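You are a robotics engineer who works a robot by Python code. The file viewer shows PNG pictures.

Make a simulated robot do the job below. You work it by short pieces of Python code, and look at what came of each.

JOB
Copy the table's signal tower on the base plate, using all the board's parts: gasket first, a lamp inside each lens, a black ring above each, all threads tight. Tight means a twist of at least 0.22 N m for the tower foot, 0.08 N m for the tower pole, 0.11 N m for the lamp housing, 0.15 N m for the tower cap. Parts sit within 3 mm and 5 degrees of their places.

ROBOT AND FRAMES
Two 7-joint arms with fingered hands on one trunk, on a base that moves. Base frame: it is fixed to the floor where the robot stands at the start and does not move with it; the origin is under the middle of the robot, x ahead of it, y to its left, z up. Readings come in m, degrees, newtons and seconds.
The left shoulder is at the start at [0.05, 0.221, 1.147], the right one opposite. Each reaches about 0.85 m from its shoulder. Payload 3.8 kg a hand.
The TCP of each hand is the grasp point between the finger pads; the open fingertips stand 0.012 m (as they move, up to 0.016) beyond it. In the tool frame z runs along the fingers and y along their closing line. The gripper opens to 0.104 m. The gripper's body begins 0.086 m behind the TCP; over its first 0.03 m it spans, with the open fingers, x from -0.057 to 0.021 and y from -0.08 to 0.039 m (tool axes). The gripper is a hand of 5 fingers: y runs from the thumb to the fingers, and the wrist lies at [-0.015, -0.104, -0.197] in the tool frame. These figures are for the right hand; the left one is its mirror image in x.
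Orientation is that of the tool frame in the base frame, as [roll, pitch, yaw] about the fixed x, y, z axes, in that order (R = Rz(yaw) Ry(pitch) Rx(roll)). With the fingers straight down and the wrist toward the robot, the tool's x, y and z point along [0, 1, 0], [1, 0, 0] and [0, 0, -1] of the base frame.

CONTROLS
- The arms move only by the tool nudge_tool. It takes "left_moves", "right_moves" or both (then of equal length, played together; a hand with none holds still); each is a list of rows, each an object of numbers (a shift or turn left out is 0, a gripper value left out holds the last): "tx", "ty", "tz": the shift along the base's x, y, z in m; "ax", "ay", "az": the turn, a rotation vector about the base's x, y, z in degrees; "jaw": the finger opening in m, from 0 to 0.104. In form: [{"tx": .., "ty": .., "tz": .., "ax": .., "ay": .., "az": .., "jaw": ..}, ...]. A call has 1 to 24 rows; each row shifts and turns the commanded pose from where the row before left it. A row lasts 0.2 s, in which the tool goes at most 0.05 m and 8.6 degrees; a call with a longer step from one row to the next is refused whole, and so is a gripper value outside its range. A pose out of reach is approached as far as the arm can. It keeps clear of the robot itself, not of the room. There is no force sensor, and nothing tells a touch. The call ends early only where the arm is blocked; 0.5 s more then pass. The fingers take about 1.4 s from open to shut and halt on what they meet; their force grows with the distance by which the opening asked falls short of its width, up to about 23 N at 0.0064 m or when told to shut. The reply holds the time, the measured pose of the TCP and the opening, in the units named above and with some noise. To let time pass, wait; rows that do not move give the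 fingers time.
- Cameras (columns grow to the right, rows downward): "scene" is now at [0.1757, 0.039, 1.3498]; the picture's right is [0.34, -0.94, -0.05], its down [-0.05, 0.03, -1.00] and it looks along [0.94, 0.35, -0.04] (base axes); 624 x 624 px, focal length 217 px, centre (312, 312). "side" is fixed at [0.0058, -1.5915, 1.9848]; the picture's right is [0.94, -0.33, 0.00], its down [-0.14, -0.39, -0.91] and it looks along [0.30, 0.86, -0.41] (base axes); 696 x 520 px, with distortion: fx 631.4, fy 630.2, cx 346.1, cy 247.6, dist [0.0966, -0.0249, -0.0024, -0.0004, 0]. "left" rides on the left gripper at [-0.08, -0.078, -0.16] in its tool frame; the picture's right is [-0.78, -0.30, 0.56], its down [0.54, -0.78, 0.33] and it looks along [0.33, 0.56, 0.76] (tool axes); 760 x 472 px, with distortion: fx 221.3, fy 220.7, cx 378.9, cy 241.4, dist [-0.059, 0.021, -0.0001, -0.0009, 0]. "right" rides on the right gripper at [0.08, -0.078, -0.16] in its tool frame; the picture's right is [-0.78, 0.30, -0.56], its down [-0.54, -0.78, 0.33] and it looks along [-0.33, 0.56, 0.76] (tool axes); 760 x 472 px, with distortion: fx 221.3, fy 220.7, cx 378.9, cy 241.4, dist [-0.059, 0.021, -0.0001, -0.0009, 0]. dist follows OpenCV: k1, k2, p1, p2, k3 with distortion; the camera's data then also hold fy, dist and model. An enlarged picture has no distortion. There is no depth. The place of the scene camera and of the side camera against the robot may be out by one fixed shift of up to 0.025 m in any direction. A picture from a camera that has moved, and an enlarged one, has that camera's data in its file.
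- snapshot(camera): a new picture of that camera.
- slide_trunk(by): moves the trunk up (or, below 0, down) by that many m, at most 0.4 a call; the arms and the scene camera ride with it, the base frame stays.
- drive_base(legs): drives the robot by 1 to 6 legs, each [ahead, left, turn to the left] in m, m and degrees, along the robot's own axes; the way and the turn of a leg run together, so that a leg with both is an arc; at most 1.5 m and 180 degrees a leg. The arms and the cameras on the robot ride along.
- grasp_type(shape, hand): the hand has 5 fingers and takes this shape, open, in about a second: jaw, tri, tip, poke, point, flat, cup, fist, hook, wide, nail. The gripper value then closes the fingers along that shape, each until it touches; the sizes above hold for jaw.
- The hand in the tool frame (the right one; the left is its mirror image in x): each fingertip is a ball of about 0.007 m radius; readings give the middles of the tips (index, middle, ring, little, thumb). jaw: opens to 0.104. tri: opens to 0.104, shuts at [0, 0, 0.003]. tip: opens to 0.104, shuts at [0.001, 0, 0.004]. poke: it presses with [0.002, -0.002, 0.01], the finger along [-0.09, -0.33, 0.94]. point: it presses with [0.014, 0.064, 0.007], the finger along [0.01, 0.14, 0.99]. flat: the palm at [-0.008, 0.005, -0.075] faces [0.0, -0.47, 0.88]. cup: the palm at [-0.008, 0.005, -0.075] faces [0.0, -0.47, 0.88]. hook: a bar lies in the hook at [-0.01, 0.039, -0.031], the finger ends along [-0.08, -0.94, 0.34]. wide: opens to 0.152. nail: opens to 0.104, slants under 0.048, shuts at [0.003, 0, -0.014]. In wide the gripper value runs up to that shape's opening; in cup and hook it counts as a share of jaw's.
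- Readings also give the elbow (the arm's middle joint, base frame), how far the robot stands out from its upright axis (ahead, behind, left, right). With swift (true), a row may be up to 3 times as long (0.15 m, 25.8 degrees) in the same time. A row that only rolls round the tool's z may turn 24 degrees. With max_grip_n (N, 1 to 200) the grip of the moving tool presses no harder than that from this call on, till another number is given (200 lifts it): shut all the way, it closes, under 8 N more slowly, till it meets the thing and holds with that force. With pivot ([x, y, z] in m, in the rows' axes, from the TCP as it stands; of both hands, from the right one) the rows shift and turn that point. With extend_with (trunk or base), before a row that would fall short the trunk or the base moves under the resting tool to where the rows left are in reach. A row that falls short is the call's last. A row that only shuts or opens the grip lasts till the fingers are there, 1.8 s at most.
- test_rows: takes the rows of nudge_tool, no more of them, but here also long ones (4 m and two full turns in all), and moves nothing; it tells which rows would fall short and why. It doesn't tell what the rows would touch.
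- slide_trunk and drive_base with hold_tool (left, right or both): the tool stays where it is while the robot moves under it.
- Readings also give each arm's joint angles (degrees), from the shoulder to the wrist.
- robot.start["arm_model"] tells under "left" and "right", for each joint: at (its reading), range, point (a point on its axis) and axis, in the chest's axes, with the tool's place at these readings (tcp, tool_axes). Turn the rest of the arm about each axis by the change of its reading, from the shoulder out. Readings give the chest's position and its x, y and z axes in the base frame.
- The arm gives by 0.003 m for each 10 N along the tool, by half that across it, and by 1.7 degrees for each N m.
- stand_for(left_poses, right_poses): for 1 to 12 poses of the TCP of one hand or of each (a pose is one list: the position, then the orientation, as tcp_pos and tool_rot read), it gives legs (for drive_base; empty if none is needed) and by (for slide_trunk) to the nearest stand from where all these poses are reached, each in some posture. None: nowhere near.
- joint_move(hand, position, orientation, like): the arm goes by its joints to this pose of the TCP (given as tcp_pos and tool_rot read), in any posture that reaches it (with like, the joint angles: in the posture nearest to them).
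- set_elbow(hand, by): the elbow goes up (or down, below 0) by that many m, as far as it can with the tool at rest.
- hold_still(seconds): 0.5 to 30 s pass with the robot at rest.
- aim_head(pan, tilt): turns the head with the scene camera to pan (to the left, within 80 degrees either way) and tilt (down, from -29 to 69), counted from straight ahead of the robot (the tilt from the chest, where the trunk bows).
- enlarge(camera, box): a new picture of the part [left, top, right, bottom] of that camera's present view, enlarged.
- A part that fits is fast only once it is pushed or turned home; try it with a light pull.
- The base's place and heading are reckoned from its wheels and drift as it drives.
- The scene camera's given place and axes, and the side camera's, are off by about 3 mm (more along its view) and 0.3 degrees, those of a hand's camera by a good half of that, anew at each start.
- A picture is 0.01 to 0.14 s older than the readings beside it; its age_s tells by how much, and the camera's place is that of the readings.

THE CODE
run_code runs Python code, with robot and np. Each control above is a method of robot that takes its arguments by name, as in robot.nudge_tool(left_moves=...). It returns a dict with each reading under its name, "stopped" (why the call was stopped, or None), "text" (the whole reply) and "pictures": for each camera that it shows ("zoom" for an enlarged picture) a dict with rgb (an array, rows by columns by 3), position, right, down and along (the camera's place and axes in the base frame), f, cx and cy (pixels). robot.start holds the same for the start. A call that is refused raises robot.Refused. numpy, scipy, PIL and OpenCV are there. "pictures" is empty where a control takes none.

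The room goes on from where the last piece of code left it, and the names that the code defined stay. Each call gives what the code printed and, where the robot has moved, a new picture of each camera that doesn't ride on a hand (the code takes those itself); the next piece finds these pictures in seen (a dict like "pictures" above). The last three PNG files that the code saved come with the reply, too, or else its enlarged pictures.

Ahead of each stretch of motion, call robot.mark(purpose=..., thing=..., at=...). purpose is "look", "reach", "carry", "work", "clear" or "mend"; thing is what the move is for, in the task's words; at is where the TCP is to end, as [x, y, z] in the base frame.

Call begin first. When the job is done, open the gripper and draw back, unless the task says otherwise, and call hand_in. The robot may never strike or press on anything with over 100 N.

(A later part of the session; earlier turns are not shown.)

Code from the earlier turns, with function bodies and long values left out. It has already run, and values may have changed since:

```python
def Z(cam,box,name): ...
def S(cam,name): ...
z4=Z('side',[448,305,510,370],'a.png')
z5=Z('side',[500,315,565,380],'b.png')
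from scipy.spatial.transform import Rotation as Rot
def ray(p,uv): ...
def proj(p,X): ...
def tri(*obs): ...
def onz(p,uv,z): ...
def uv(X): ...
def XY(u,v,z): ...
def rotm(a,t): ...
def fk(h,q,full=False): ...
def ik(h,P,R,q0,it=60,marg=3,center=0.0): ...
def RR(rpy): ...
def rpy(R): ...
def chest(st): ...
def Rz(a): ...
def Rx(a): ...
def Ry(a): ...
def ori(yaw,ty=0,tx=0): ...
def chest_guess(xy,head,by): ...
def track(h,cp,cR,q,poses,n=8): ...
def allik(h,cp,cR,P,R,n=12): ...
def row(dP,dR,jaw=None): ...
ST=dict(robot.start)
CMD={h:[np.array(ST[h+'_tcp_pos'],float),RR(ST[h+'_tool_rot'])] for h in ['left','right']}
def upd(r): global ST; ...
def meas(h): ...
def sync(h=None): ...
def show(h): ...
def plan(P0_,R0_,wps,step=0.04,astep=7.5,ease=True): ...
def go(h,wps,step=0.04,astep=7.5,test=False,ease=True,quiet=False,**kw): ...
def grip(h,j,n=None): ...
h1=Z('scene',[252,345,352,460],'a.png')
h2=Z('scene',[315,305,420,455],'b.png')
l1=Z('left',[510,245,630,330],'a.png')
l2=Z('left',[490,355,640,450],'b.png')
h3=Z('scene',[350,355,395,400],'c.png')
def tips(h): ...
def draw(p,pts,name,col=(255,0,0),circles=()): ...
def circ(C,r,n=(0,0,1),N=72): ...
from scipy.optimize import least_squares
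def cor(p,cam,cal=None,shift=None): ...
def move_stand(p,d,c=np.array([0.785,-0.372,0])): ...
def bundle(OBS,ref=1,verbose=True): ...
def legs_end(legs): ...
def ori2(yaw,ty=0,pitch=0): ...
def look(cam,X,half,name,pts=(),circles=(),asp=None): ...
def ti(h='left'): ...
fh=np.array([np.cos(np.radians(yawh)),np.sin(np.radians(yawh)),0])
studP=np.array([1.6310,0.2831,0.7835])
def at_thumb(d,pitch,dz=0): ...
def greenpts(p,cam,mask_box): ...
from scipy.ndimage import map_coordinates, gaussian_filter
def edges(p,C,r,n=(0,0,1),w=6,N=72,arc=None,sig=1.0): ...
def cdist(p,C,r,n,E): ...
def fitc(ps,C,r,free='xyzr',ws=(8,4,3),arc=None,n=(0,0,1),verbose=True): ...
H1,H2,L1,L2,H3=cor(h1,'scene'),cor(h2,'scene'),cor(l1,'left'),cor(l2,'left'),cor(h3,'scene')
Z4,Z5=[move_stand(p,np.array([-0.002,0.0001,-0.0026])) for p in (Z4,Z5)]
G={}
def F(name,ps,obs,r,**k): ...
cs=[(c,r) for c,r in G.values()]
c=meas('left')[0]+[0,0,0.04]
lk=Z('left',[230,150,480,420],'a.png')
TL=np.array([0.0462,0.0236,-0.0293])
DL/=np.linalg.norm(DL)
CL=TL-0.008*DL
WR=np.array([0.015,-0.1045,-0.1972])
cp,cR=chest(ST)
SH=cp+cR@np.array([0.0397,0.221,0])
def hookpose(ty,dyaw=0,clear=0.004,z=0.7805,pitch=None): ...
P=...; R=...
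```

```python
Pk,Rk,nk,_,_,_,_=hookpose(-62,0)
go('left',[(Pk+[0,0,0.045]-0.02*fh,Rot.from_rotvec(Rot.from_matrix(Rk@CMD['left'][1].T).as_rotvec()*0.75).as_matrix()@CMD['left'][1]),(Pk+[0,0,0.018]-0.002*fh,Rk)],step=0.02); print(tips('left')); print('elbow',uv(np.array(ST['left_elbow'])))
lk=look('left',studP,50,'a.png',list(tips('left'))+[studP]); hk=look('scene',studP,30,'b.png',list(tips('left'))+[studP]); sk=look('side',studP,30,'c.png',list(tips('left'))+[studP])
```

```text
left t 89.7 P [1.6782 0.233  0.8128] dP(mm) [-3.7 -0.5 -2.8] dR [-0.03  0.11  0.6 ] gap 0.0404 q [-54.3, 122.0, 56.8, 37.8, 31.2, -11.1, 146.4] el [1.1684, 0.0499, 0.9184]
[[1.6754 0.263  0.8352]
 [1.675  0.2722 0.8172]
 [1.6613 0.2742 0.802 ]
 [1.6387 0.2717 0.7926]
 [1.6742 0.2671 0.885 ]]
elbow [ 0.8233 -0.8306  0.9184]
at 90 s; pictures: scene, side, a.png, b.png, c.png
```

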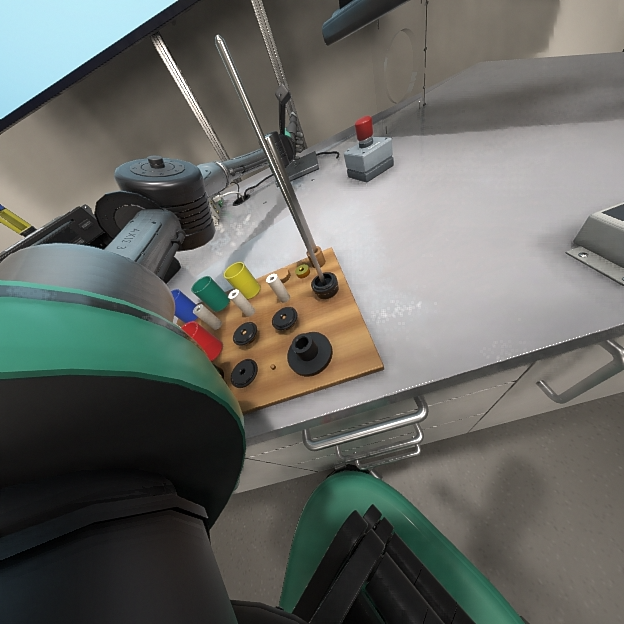

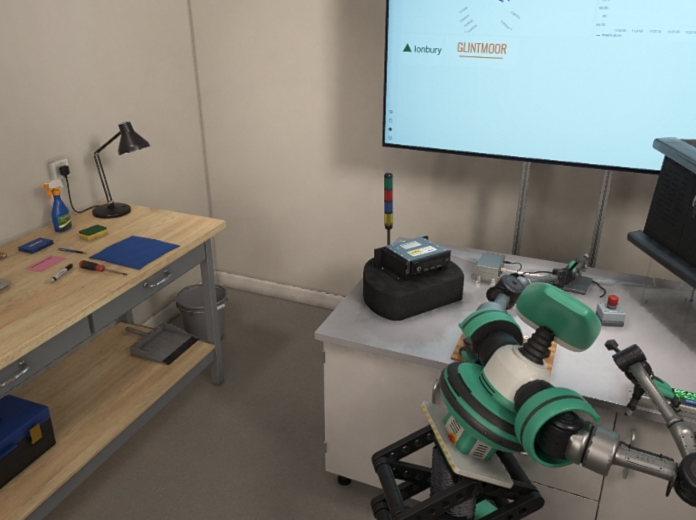

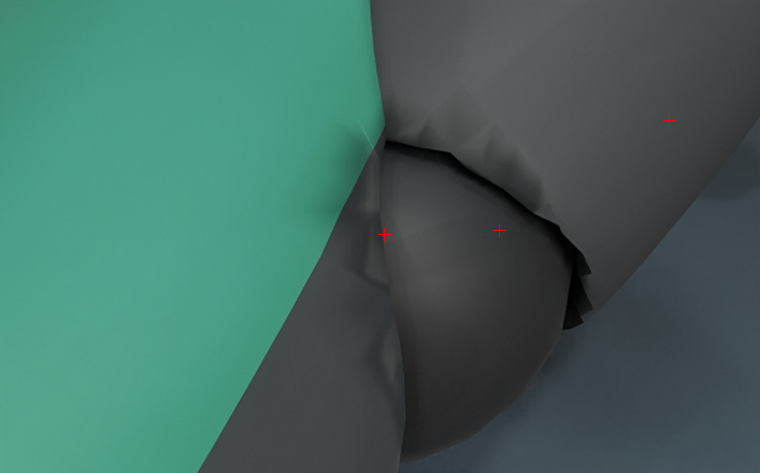

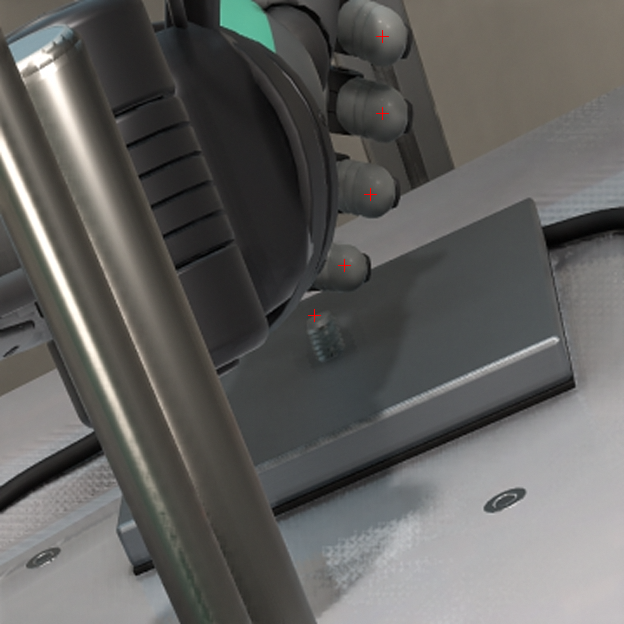

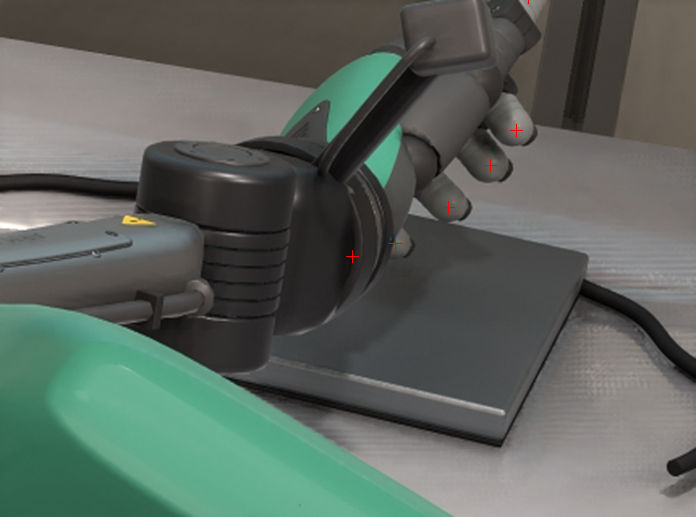

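```python
for ty,pitch in [(-75,3),(-78,3),(-80,2),(-80,5),(-83,3)]:
  for dyaw in [0,-4]:
    P,R,n,yaw,pitch,off,W=hookpose(ty,dyaw,clear=0.004,pitch=pitch)
    rows,_=plan(*CMD['left'],[(P+[0,0,0.014],R),(P,R)],step=0.02)
    o=track('left',cp,cR,np.array(ST['left_joint angles']),[(P+[0,0,0.014],R),(P,R)]); q,e=o[-1]
    print(ty,pitch,dyaw,'yaw',round(yaw),'slope',round(np.degrees(np.arcsin((R@DL)[2])),1),'n',round(np.degrees(np.arctan2(n[1],n[0]))%360),'wrist',uv(W),round(np.linalg.norm(W-SH),4),q.round(),uv(cp+cR@fk('left',q,True)[2][3]),robot.test_rows(left_moves=rows)['text'].split('\n')[0][:110])
```

```text
-75 3 0 yaw 83 slope -6.6 n 191 wrist [ 1.1242 -0.9761  0.8598] 0.6162 [-60. 126.  60.  28.  47.  -9. 154.] [ 0.8215 -0.8557  0.9074] every row is in reach
-75 3 -4 yaw 79 slope -6.6 n 187 wrist [ 1.1275 -0.9635  0.8598] 0.6162 [-56. 127.  46.  28.  65.  -2. 145.] [ 0.8217 -0.8545  0.9144] every row is in reach
-78 3 0 yaw 83 slope -5.7 n 192 wrist [ 1.1215 -0.9752  0.8517] 0.614 [-63. 124.  70.  30.  26. -11. 169.] [ 0.8223 -0.8466  0.9005] every row is in reach
-78 3 -4 yaw 79 slope -5.7 n 188 wrist [ 1.1248 -0.9623  0.8517] 0.6141 [-63. 123.  69.  30.  32.  -6. 162.] [ 0.8228 -0.8406  0.9004] every row is in reach
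-80 2 0 yaw 83 slope -6.0 n 192 wrist [ 1.1191 -0.9745  0.844 ] 0.6123 [-63. 124.  71.  31.  25. -11. 169.] [ 0.8225 -0.8448  0.901 ] every row is in reach
-80 2 -4 yaw 79 slope -6.0 n 188 wrist [ 1.1224 -0.9614  0.844 ] 0.6124 [-63. 123.  70.  31.  25.  -6. 169.] [ 0.8229 -0.8379  0.9008] every row is in reach
-80 5 0 yaw 84 slope -3.2 n 193 wrist [ 1.1214 -0.9749  0.8509] 0.6139 [-63. 124.  70.  30.  28. -11. 169.] [ 0.8222 -0.8478  0.9007] every row is in reach
-80 5 -4 yaw 80 slope -3.2 n 189 wrist [ 1.1247 -0.962   0.8509] 0.614 [-63. 123.  69.  30.  28.  -6. 169.] [ 0.8228 -0.8405  0.9004] every row is in reach
-83 3 0 yaw 84 slope -4.1 n 193 wrist [ 1.1176 -0.9738  0.838 ] 0.6113 [-63. 124.  71.  29.  27. -10. 169.] [ 0.8223 -0.8469  0.9012] left hand would fall short: row 5 (row 5: joint 1, 7 at its end (1 is at the shoulder); short by 0.003 m and 3
-83 3 -4 yaw 80 slope -4.1 n 189 wrist [ 1.1209 -0.9607  0.838 ] 0.6115 [-63. 123.  71.  30.  27.  -5. 169.] [ 0.8229 -0.8393  0.9009] left hand would fall short: row 5 (row 5: joint 1, 7 at its end (1 is at the shoulder); short by 0.003 m and 3
at 90 s; pictures: scene, side
```

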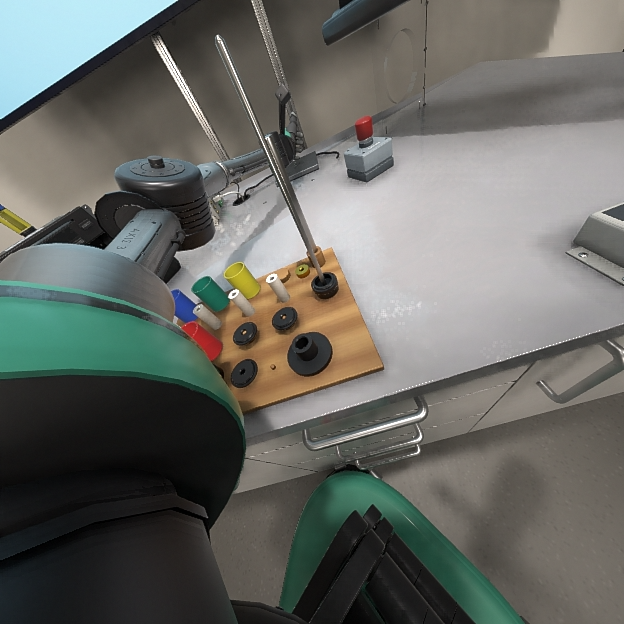

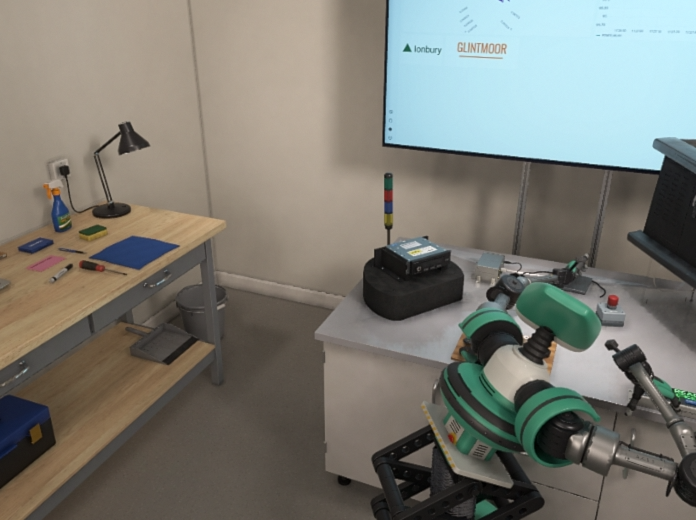

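```python
Pk,Rk,nk,_,_,_,_=hookpose(-78,-2,clear=0.005,pitch=3); lk_=np.array([-nk[1],nk[0],0])
def lit():
    P,R=meas('left'); T=tips('left')[3]; w=T-studP; print('  little tip',ST['left_fingertips'][3],'beyond',round(-w@nk,4),'side',round(w@lk_,4),'z',round(T[2],4),'elbow',uv(np.array(ST['left_elbow'])))
go('left',[(Pk+[0,0,0.016],Rk)],step=0.02,astep=5); lit()
hk=look('scene',studP,30,'b.png',list(tips('left'))+[studP]); sk=look('side',studP,35,'c.png',list(tips('left'))+[studP])
```

```text
left t 91.3 P [1.6804 0.2498 0.8354] dP(mm) [-2.3 -1.1 -0.6] dR [-0.15  0.12  0.16] gap 0.0404 q [-59.7, 122.2, 68.1, 33.2, 33.8, -9.9, 160.2] el [1.173, 0.0464, 0.9085]
  little tip [0.0457, 0.021, -0.0306] beyond 0.0115 side 0.0109 z 0.796 elbow [ 0.8238 -0.8364  0.9085]
at 91 s; pictures: scene, side, b.png, c.png
```

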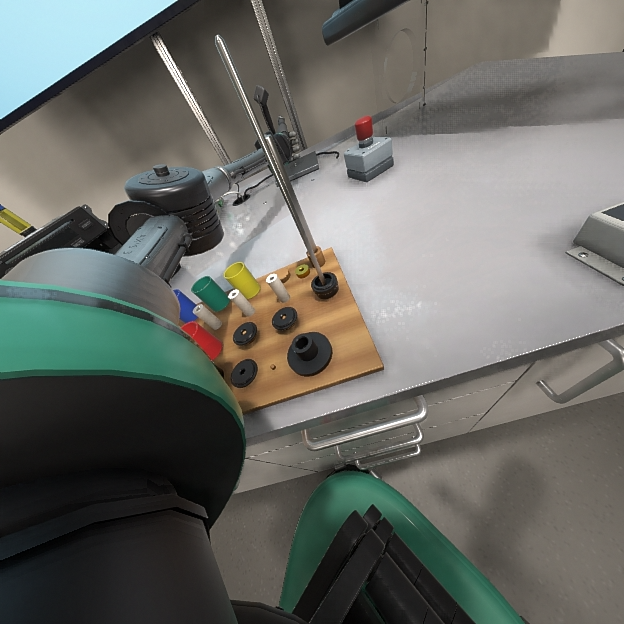

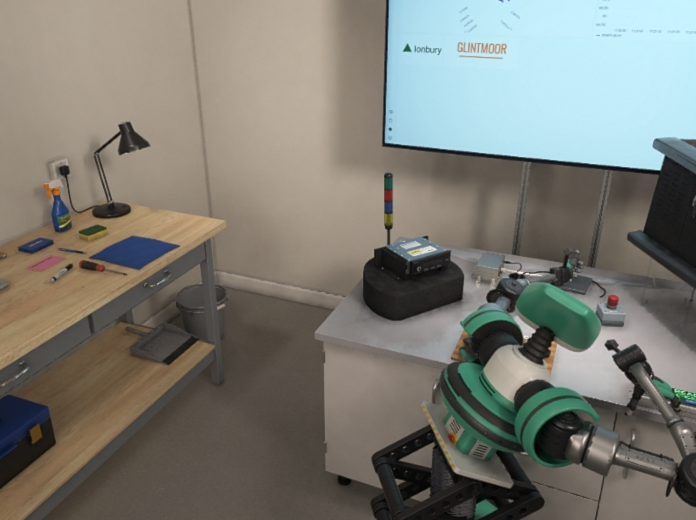

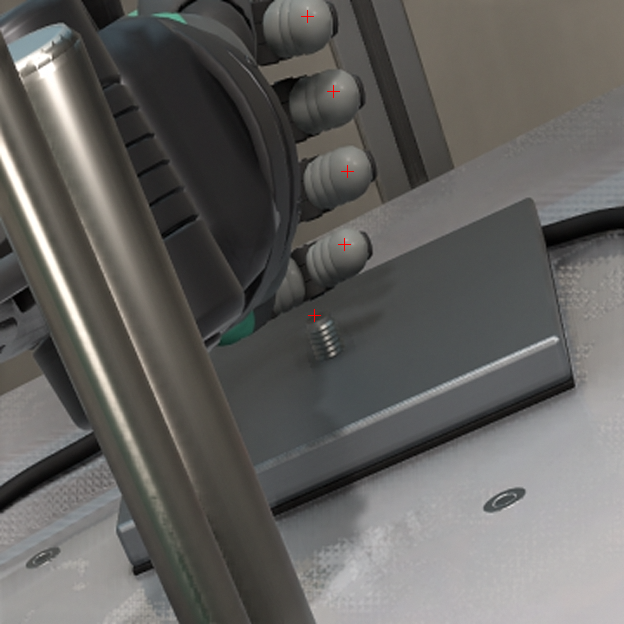

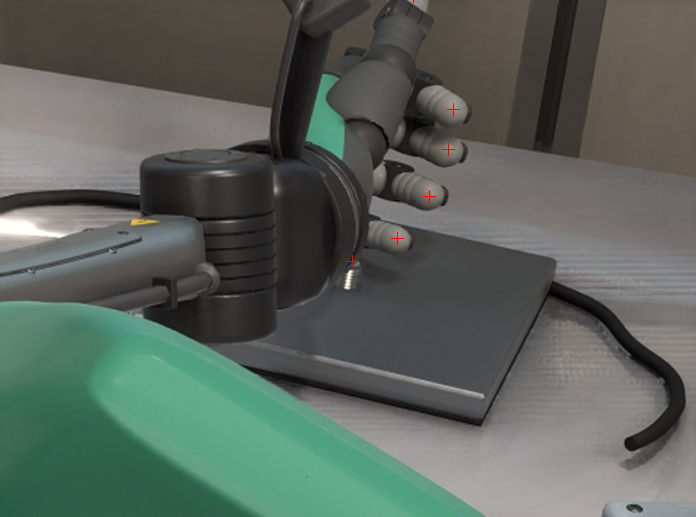

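```python
go('left',[(Pk+[0,0,0.008]-0.002*nk,Rk),(Pk+[0,0,-0.001]-0.002*nk,Rk)],step=0.008); lit()
hk=look('scene',studP,30,'a.png',list(tips('left'))+[studP])
robot.mark(purpose='work',thing='base plate',at=list(XY(1.15,-0.93,0.82)))
dp=np.array([np.cos(np.radians(200)),np.sin(np.radians(200)),0])
P=CMD['left'][0]
go('left',[(P+0.008*dp+[0,0,-0.001],Rk),(P+0.024*dp+[0,0,-0.001],Rk)],step=0.004); lit()
hk=look('scene',studP,30,'b.png',list(tips('left'))+[studP]); sk=look('side',studP,35,'c.png',list(tips('left'))+[studP])
```

```text
left t 92.6 P [1.6821 0.248  0.8193] dP(mm) [-2.5 -3.2  0.3] dR [ 0.43  0.27 -0.2 ] gap 0.0401 q [-63.7, 123.8, 71.4, 30.0, 29.5, -8.5, 163.2] el [1.1774, 0.0405, 0.8987]
  little tip [0.0447, 0.0225, -0.0304] beyond 0.0139 side 0.011 z 0.7811 elbow [ 0.8224 -0.8436  0.8987]
left t 94.8 P [1.6663 0.2411 0.8222] dP(mm) [ 4.2 -1.9  4.2] dR [ 1.69 -0.45 -1.73] gap 0.0401 q [-65.5, 115.0, 80.2, 44.5, 13.8, -13.1, 170.2] el [1.1438, 0.0669, 0.8984]
  little tip [0.0467, 0.0237, -0.0301] beyond -0.0011 side 0.0125 z 0.7822 elbow [ 0.8193 -0.801   0.8984]
at 95 s; pictures: scene, side, a.png, b.png, c.png
```

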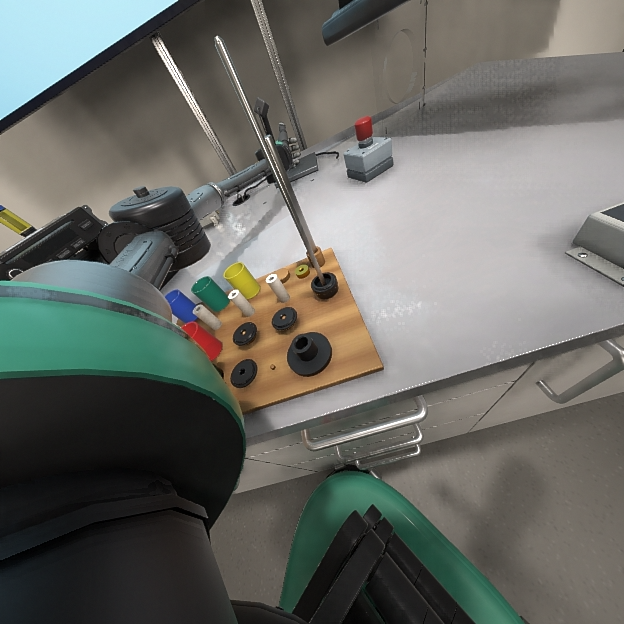

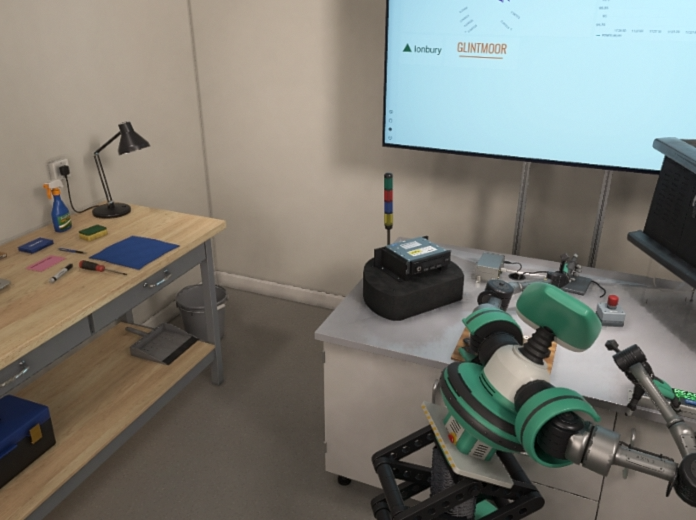

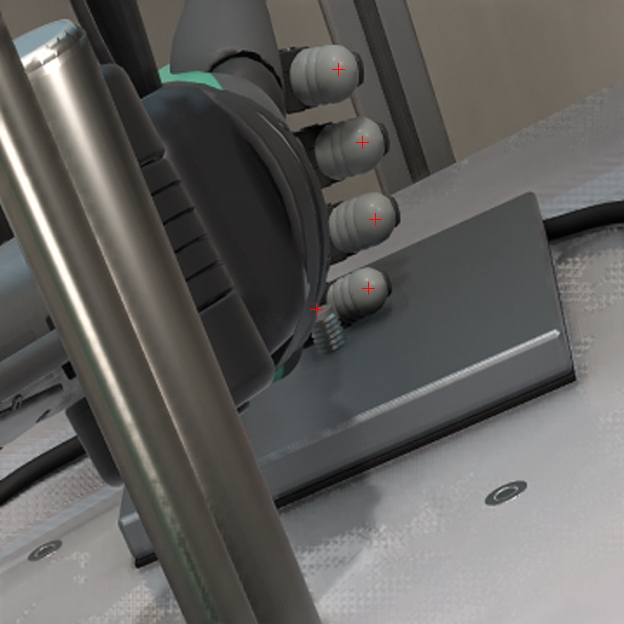

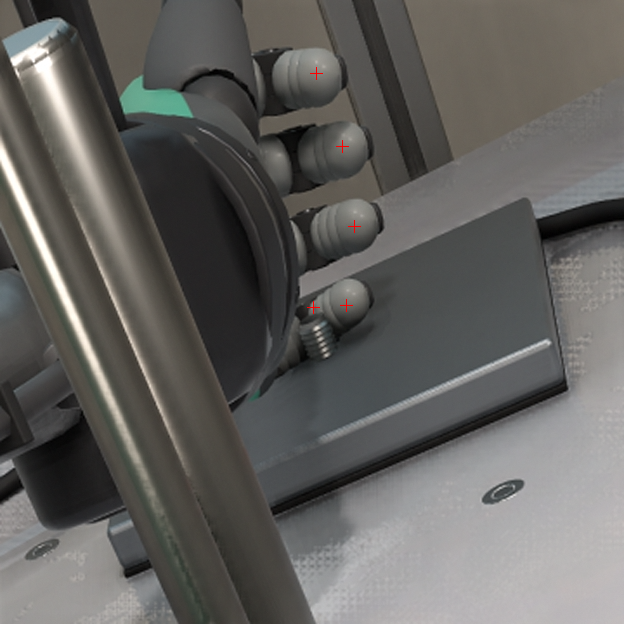

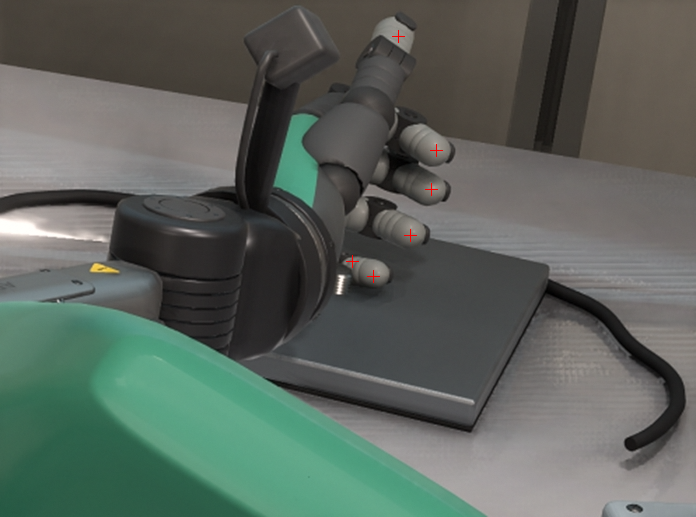

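```python
r=upd(robot.set_elbow(hand='left',by=0.05)); show('left'); lit()
dp=np.array([np.cos(np.radians(205)),np.sin(np.radians(205)),0])
P=CMD['left'][0]
go('left',[(P+0.01*dp+[0,0,0.0015],Rk),(P+0.06*dp+[0,0,0.0015],Rk)],step=0.008); lit()
c=tips('left')[3]
hk=look('scene',c,35,'b.png',list(tips('left'))); sk=look('side',c,45,'c.png',list(tips('left')))
```

```text
left t 95.6 P [1.6662 0.2416 0.8225] dP(mm) [ 4.1 -1.4  4.5] dR [ 2.33 -0.32 -2.1 ] gap 0.0401 q [-65.4, 115.0, 80.1, 44.3, 13.4, -12.9, 169.9] el [1.1438, 0.0669, 0.8984]
  little tip [0.0464, 0.0221, -0.0303] beyond -0.0015 side 0.0128 z 0.7832 elbow [ 0.8193 -0.801   0.8984]
left t 98.0 P [1.6094 0.2144 0.8231] dP(mm) [ 1.7 -3.2  3.6] dR [ 1.14 -0.33 -1.37] gap 0.0401 q [-64.2, 99.0, 81.4, 72.4, 7.5, -25.6, 174.1] el [1.0754, 0.1096, 0.904]
  little tip [0.0464, 0.0221, -0.0303] beyond -0.0627 side 0.0312 z 0.7832 elbow [ 0.8048 -0.7216  0.904 ]
at 98 s; pictures: scene, side, b.png, c.png
```

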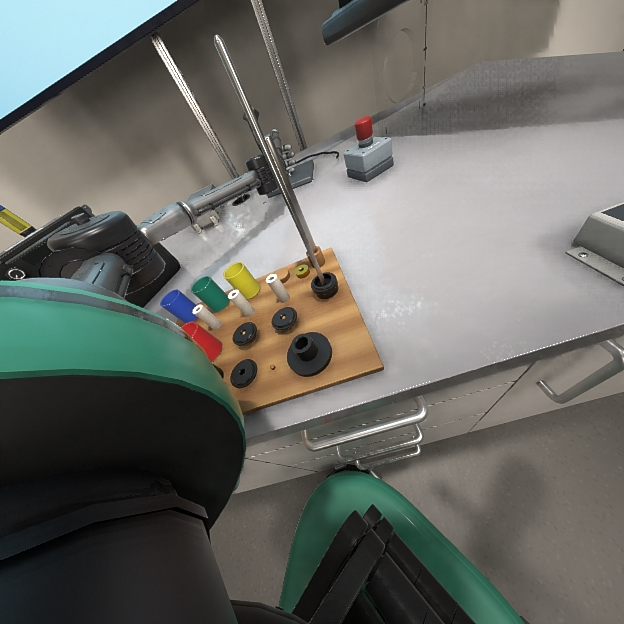

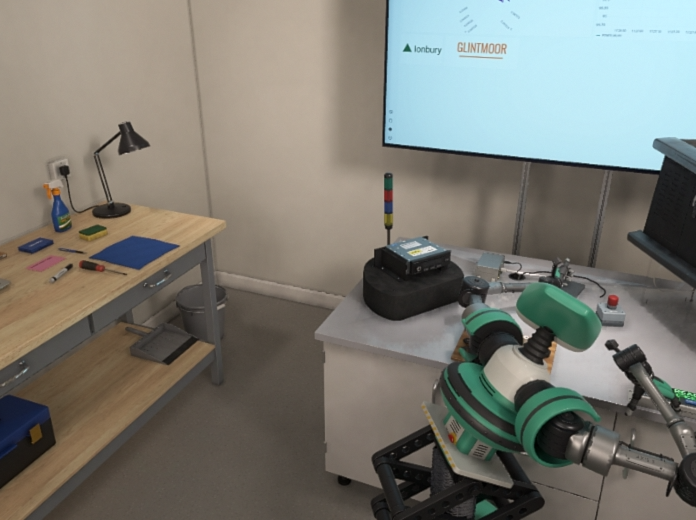

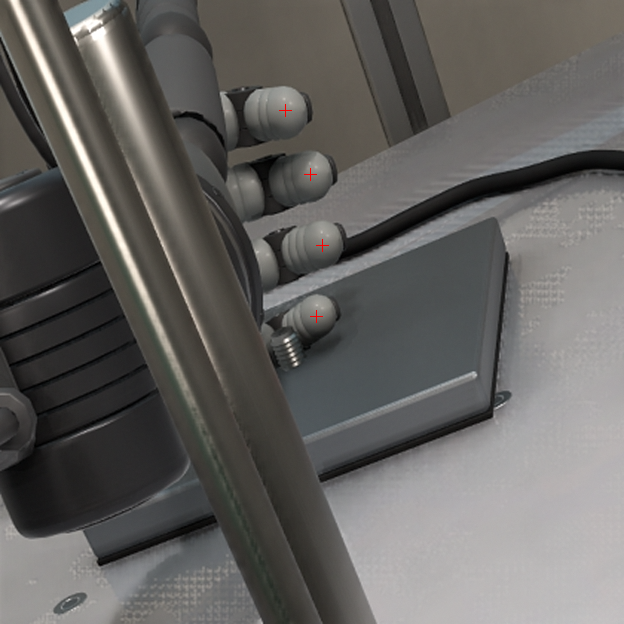

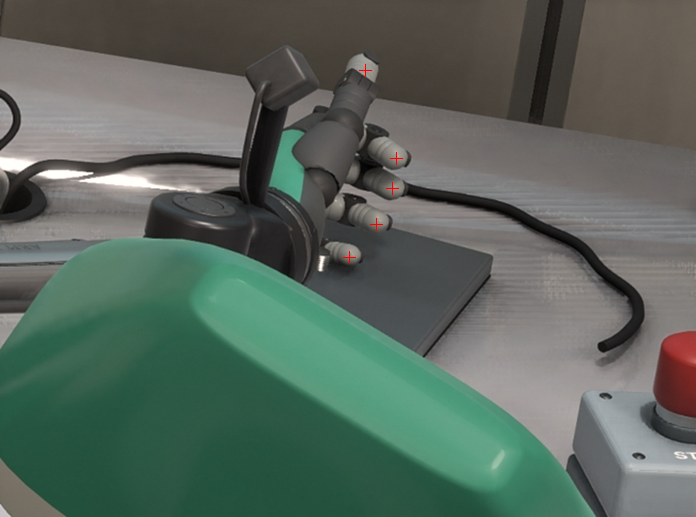

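```python
robot.mark(purpose='reach',thing='base plate',at=[1.59,0.27,0.78])
P=CMD['left'][0]; R=CMD['left'][1]
Rb=ori2(34,0,-22)
wps=[(P-0.008*dp+[0,0,0.005],R),(P-0.008*dp+[0,0,0.03],R@Ry(8)),(np.array([1.565,0.245,0.82]),Rb)]
go('left',wps,step=0.02); print(tips('left')[:4]); print('elbow',uv(np.array(ST['left_elbow'])))
lk=Z('left',[260,110,560,400],'a.png'); c=np.array([1.57,0.255,0.773]); hk=look('scene',c,45,'b.png',list(tips('left'))); sk=look('side',c,45,'c.png',list(tips('left')))
```

```text
left t 102.0 P [1.563  0.2432 0.8183] dP(mm) [-2.  -1.8 -1.7] dR [ 0.22 -0.33  0.2 ] gap 0.0401 q [-40.0, 102.8, 69.7, 65.9, 56.5, -44.8, 44.6] el [1.088, 0.1059, 0.9362]
[[1.5873 0.2498 0.8462]
 [1.5821 0.2688 0.8416]
 [1.5657 0.2807 0.8444]
 [1.5424 0.2866 0.8535]]
elbow [ 0.8106 -0.7334  0.9362]
at 102 s; pictures: scene, side, a.png, b.png, c.png
```

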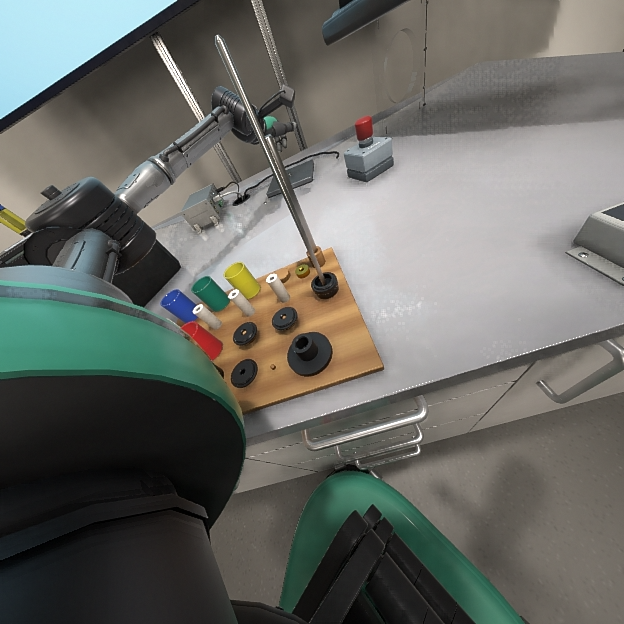

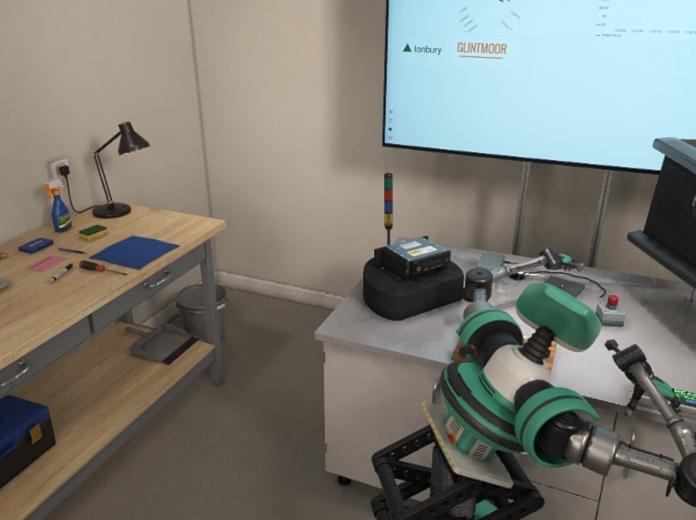

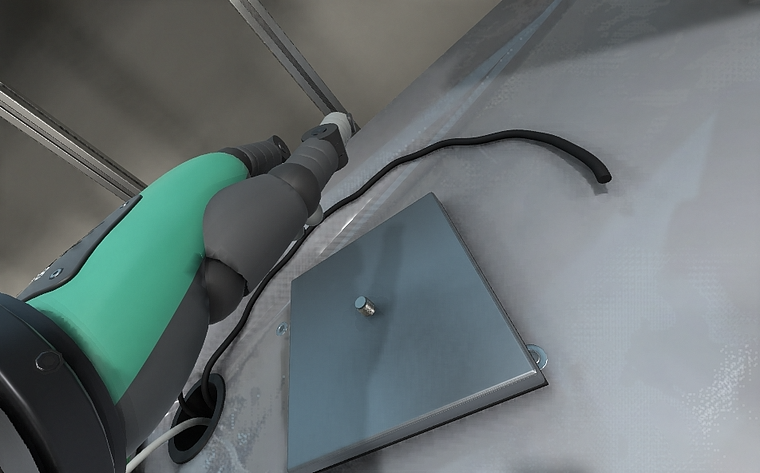

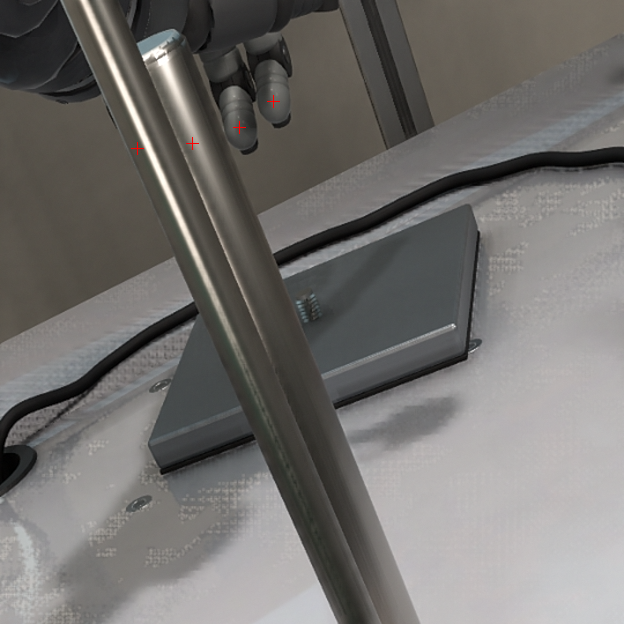

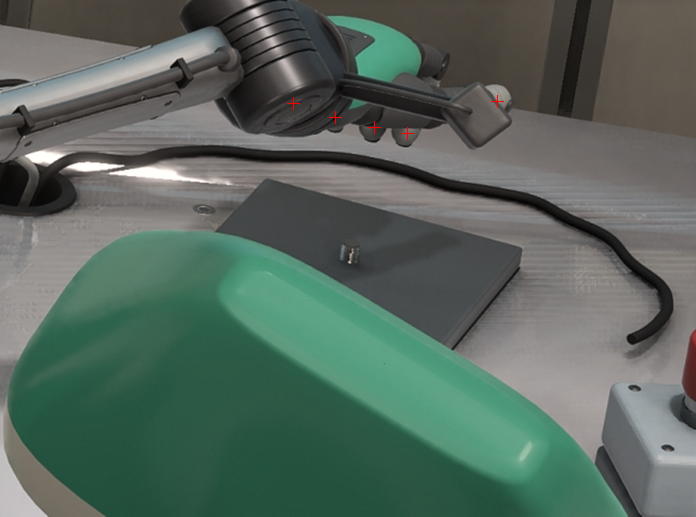

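```python
p=cor(lk,'left'); Q=[onz(p,px,0.7735) for px in [(291,280),(431,192),(538,372)]]
d1=Q[1]-Q[2]; ang=np.degrees(np.arctan2(d1[1],d1[0])); studP=onz(p,(361,301),0.7835)
print([uv(q) for q in Q],np.linalg.norm(d1),np.linalg.norm(Q[1]-Q[0]),ang,np.degrees(np.arctan2(*(Q[1]-Q[0])[1::-1]))+90,studP,(Q[0]+Q[2])/2,uv(studP))
fb=np.array([np.cos(np.radians(ang)),np.sin(np.radians(ang)),0]); xb=np.array([-fb[1],fb[0],0])
TH=np.array(ST['left_fingertips']); print(TH)
for pitch in [-20,-24,-28]:
    Rb=ori2(ang-6,3,pitch); W=TH[:4]@Rb.T
    Pb=studP+(0.07+0.007+0.003)*fb-fb*(W[:,:]@fb)[[0,2]].min()-xb*(W[[0,2]]@xb).mean(); Pb[2]=0.768-W[:,2].min()
    print(pitch,Pb,'fwd',((Pb+W-studP)@fb).round(4),'z',(Pb+W)[:,2].round(4),'lat',((Pb+W-studP)@xb).round(4))
    go('left',[(Pb+[0,0,0.02],Rb),(Pb,Rb)],test=True,step=0.02)
```

```text
[array([ 1.3245, -0.9363,  0.7735]), array([ 1.2909, -1.0713,  0.7735]), array([ 1.1557, -1.0409,  0.7735])] 0.1385365611696551 0.13904579777736997 35.02211421386928 33.698475743423955 [1.5665 0.2522 0.7835] [1.5658 0.2519 0.7735] [ 1.2408 -0.9889  0.7835]
[[-0.0082  0.0326 -0.0167]
 [ 0.0104  0.0368 -0.01  ]
 [ 0.0295  0.0315 -0.0153]
 [ 0.0475  0.0202 -0.0297]
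 [-0.0491  0.0479 -0.0411]]
-20 [1.6165 0.2784 0.7455] fwd [0.08   0.0878 0.0827 0.0687] z [0.7719 0.768  0.7721 0.7826] lat [-0.0188 -0.0006  0.0188  0.0376]
7 every row is in reach
-24 [1.6181 0.2793 0.7434] fwd [0.08   0.0881 0.0827 0.068 ] z [0.7715 0.768  0.7716 0.781 ] lat [-0.0188 -0.0006  0.0188  0.0377]
7 every row is in reach
-28 [1.6199 0.2803 0.7414] fwd [0.08   0.0883 0.0827 0.0674] z [0.7711 0.768  0.7711 0.7793] lat [-0.0188 -0.0007  0.0188  0.0377]
7 every row is in reach
at 102 s; pictures: scene, side
```

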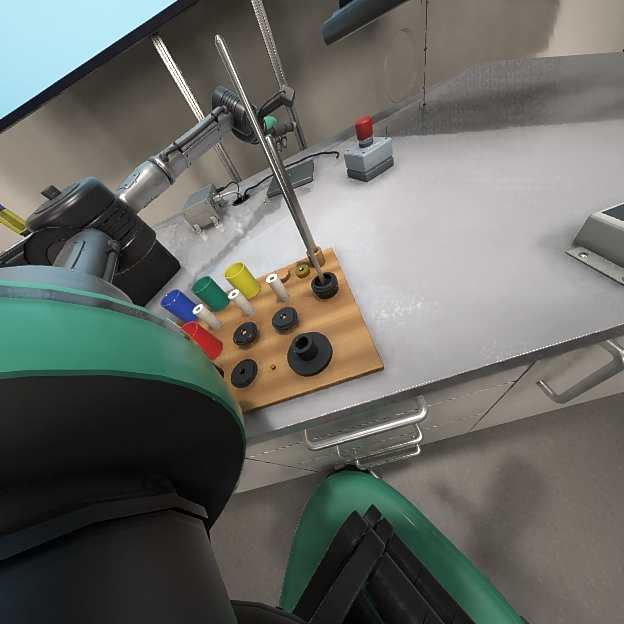

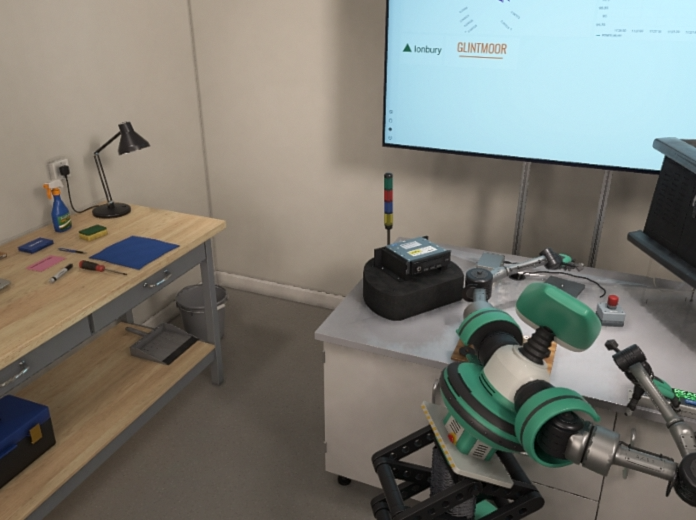

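```python
ang=34.4; fb=np.array([np.cos(np.radians(ang)),np.sin(np.radians(ang)),0]); xb=np.array([-fb[1],fb[0],0])
Rb=ori2(ang-2.5,3,-21); W=TH[:4]@Rb.T
Pb=studP+(0.07+0.007+0.005)*fb-fb*(W@fb)[[0,2]].min()-xb*((W[[0,2]]@xb).mean()-0.004); Pb[2]=0.7675-W[:,2].min()
go('left',[(Pb+[0,0,0.022],Rb),(Pb,Rb)],step=0.018); print(tips('left')[:4],'fwd',(tips('left')[:4]-studP)@fb)
robot.mark(purpose='work',thing='base plate',at=list(XY(0.97,-0.84,0.75)))
tgt=XY(0.90,-0.82,0.7835); dp=(tgt-studP); Ltot=np.linalg.norm(dp); dp/=Ltot
go('left',[(Pb+0.01*dp,Rb),(Pb+0.04*dp,Rb)],step=0.008); print(tips('left')[:4]); print('elbow',uv(np.array(ST['left_elbow'])))
c=studP+0.035*dp
lk=look('left',c,130,'a.png',list(tips('left'))+[c]); hk=look('scene',c,45,'b.png',list(tips('left'))+[c]); sk=look('side',c,45,'c.png',list(tips('left'))+[c])
```

```text
left t 103.8 P [1.613  0.2791 0.7448] dP(mm) [-3.8 -1.8  0.3] dR [ 0.09 -0.15  0.12] gap 0.0401 q [-59.4, 123.7, 71.2, 26.8, 84.0, -28.8, 21.6] el [1.179, 0.0391, 0.9114]
[[1.6386 0.2844 0.7717]
 [1.633  0.3041 0.7672]
 [1.6176 0.3157 0.7719]
 [1.5948 0.3218 0.7821]] fwd [0.0777 0.0843 0.0781 0.0627]
left t 105.7 P [1.58   0.2655 0.745 ] dP(mm) [ 0.4 -0.9  0.5] dR [-0.1  -0.03 -0.07] gap 0.0399 q [-49.1, 109.4, 64.5, 53.4, 63.3, -33.0, 42.6] el [1.1185, 0.0861, 0.9252]
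[[1.6052 0.2706 0.7725]
 [1.6013 0.2902 0.7683]
 [1.5834 0.2991 0.7714]
 [1.562  0.3084 0.7822]]
elbow [ 0.8164 -0.7693  0.9252]
at 106 s; pictures: scene, side, a.png, b.png, c.png
```

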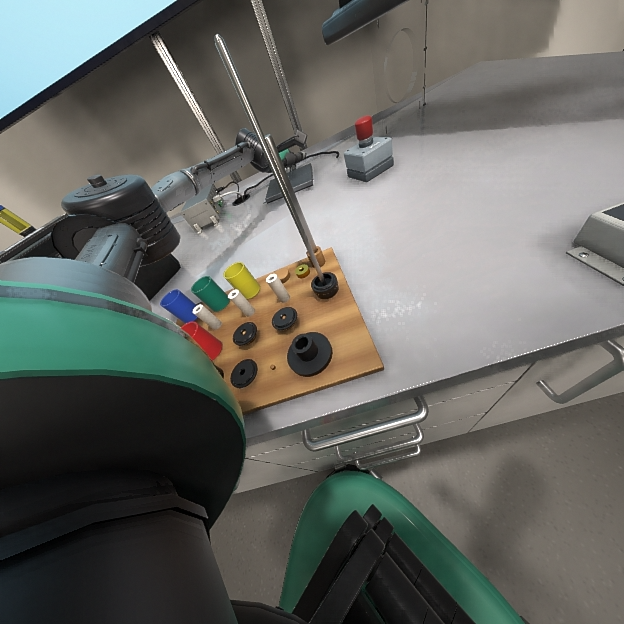

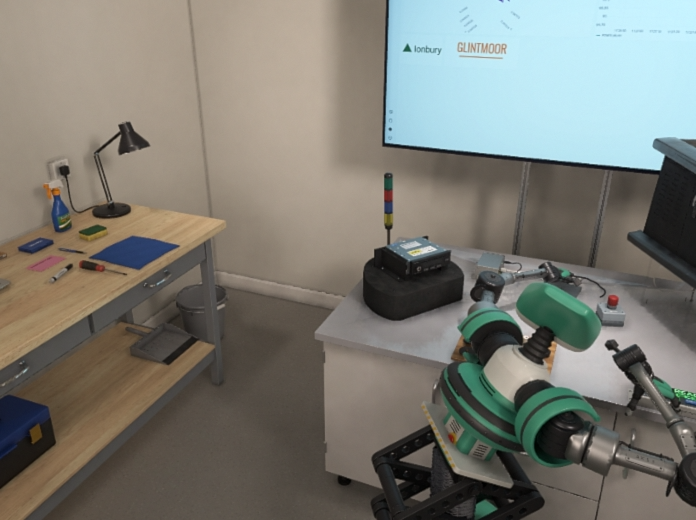

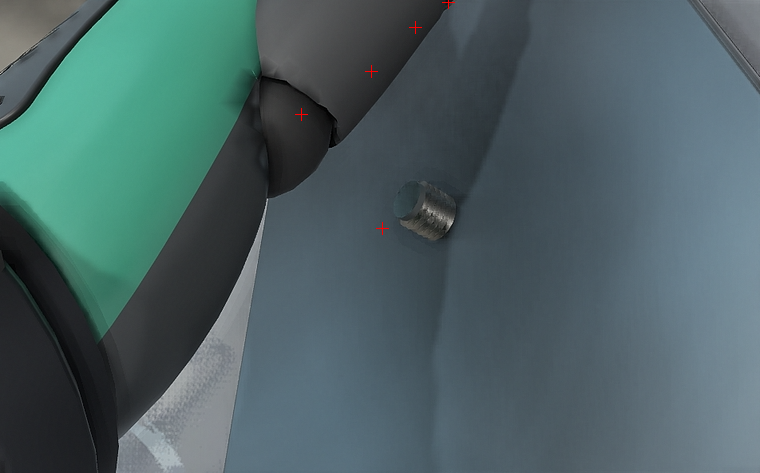

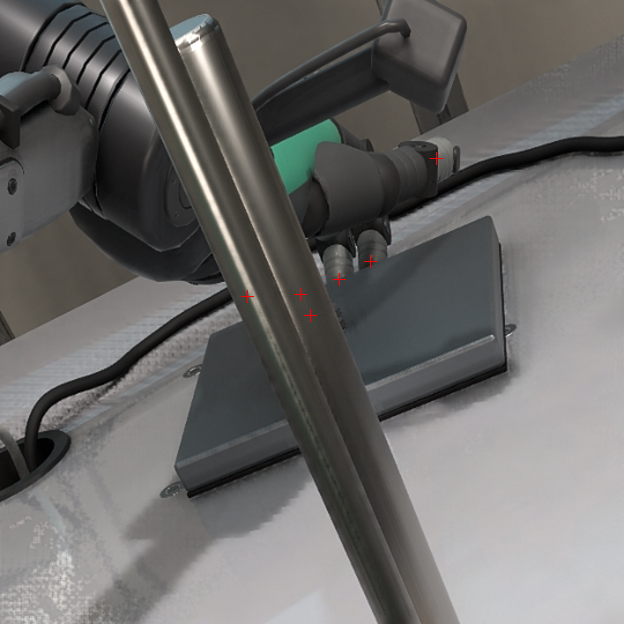

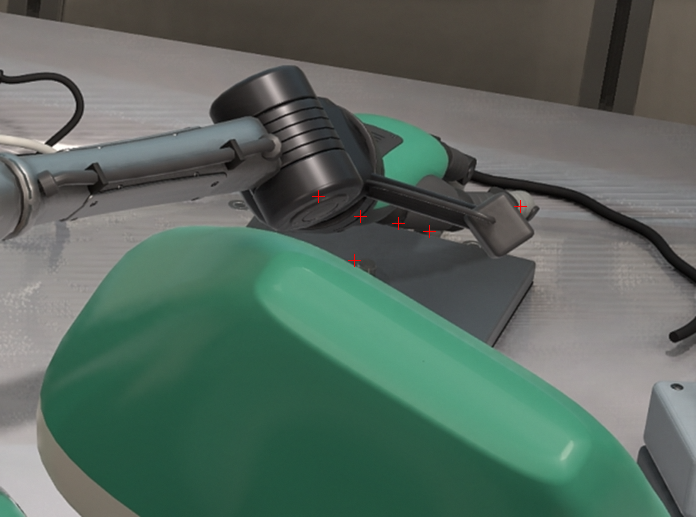

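```python
def platepose(name='a.png'):
    s=S('left',name); return s
p=cor(lk,'left'); X=onz(p,(408,199),0.7835); print(X,uv(X),'moved',X-studP)
e1=onz(p,(266,205),0.7735); e2=onz(p,(226,470),0.7735); d=e1-e2; print('left edge dir',np.degrees(np.arctan2(d[1],d[0])))
e1=onz(p,(690,2),0.7735); e2=onz(p,(758,90),0.7735); d=e1-e2; print('right edge dir',np.degrees(np.arctan2(d[1],d[0])))
print('tips rel',(tips('left')[:4]-X)@fb,(tips('left')[:4]-X)@xb)
```

```text
[1.5407 0.2347 0.7835] [ 1.2105 -0.9816  0.7835] moved [-0.0257 -0.0175  0.    ]
left edge dir 39.378528148680076
right edge dir 38.469316953166356
tips rel [0.0736 0.0814 0.0716 0.0592] [-0.0068  0.0117  0.0291  0.0488]
at 106 s; pictures: none, as the robot has not moved
```

```python
def dirv(a): return np.array([np.cos(np.radians(a)),np.sin(np.radians(a)),0])
PL=[X.copy(),39.0]   # plate centre, heading
def handfor(C,a,lat=0.0,pitch=-21):
    R=ori2(a-5.5,3,pitch); W=TH[:4]@R.T; fb=dirv(a); xb=dirv(a+90)
    P=C+0.0725*fb-fb*(W@fb)[[0,2]].mean()-xb*((W[[0,2]]@xb).mean()-lat); P[2]=0.7675-W[:,2].min()
    return P,R
def arc(L,a1,lat0=0,lat1=0,p0=-21,p1=-21,n=6):
    C,a0=PL; C=C.copy(); w=[]
    for k in range(n):
        a=a0+(a1-a0)*(k+0.5)/n; C=C-dirv(a)*L/n; s=(k+1)/n
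        w.append(handfor(C,a0+(a1-a0)*s,lat0+(lat1-lat0)*min(1,2*s),p0+(p1-p0)*s))
    return w,[C,a1]
w,nxt=arc(0.08,24,0.011,-0.002)
go('left',w,step=0.012); PL=nxt; print('elbow',uv(np.array(ST['left_elbow'])))
r=upd(robot.slide_trunk(by=0.10,hold_tool='left')); sync('right'); show('left'); print('elbow',uv(np.array(ST['left_elbow'])),ST['chest position'],ST['trunk travel left (down, up)'])
c=PL[0]; print(uv(c))
lk=look('left',c,130,'a.png',list(tips('left'))+[c]); hk=look('scene',c,50,'b.png',list(tips('left'))+[c])
```

```text
left t 108.2 P [1.5206 0.2022 0.7445] dP(mm) [ 0.5 -1.5  0. ] dR [ 0.09 -0.26  0.61] gap 0.0393 q [-40.8, 89.8, 64.9, 83.3, 56.4, -35.8, 37.5] el [1.0313, 0.1262, 0.9096]
elbow [ 0.7874 -0.6778  0.9096]
left t 110.3 P [1.52   0.2007 0.7451] dP(mm) [-0.1 -3.   0.6] dR [ 0.03 -0.39  0.51] gap 0.0401 q [-65.6, 107.8, 50.9, 64.9, 38.5, -15.8, 73.5] el [1.0641, 0.0985, 1.0319]
elbow [ 0.789  -0.7207  1.0319] [0.8489, -0.3694, 1.0455] [-0.129, 0.327]
[ 1.1339 -0.9594  0.7835]
at 110 s; pictures: scene, side, a.png, b.png
```

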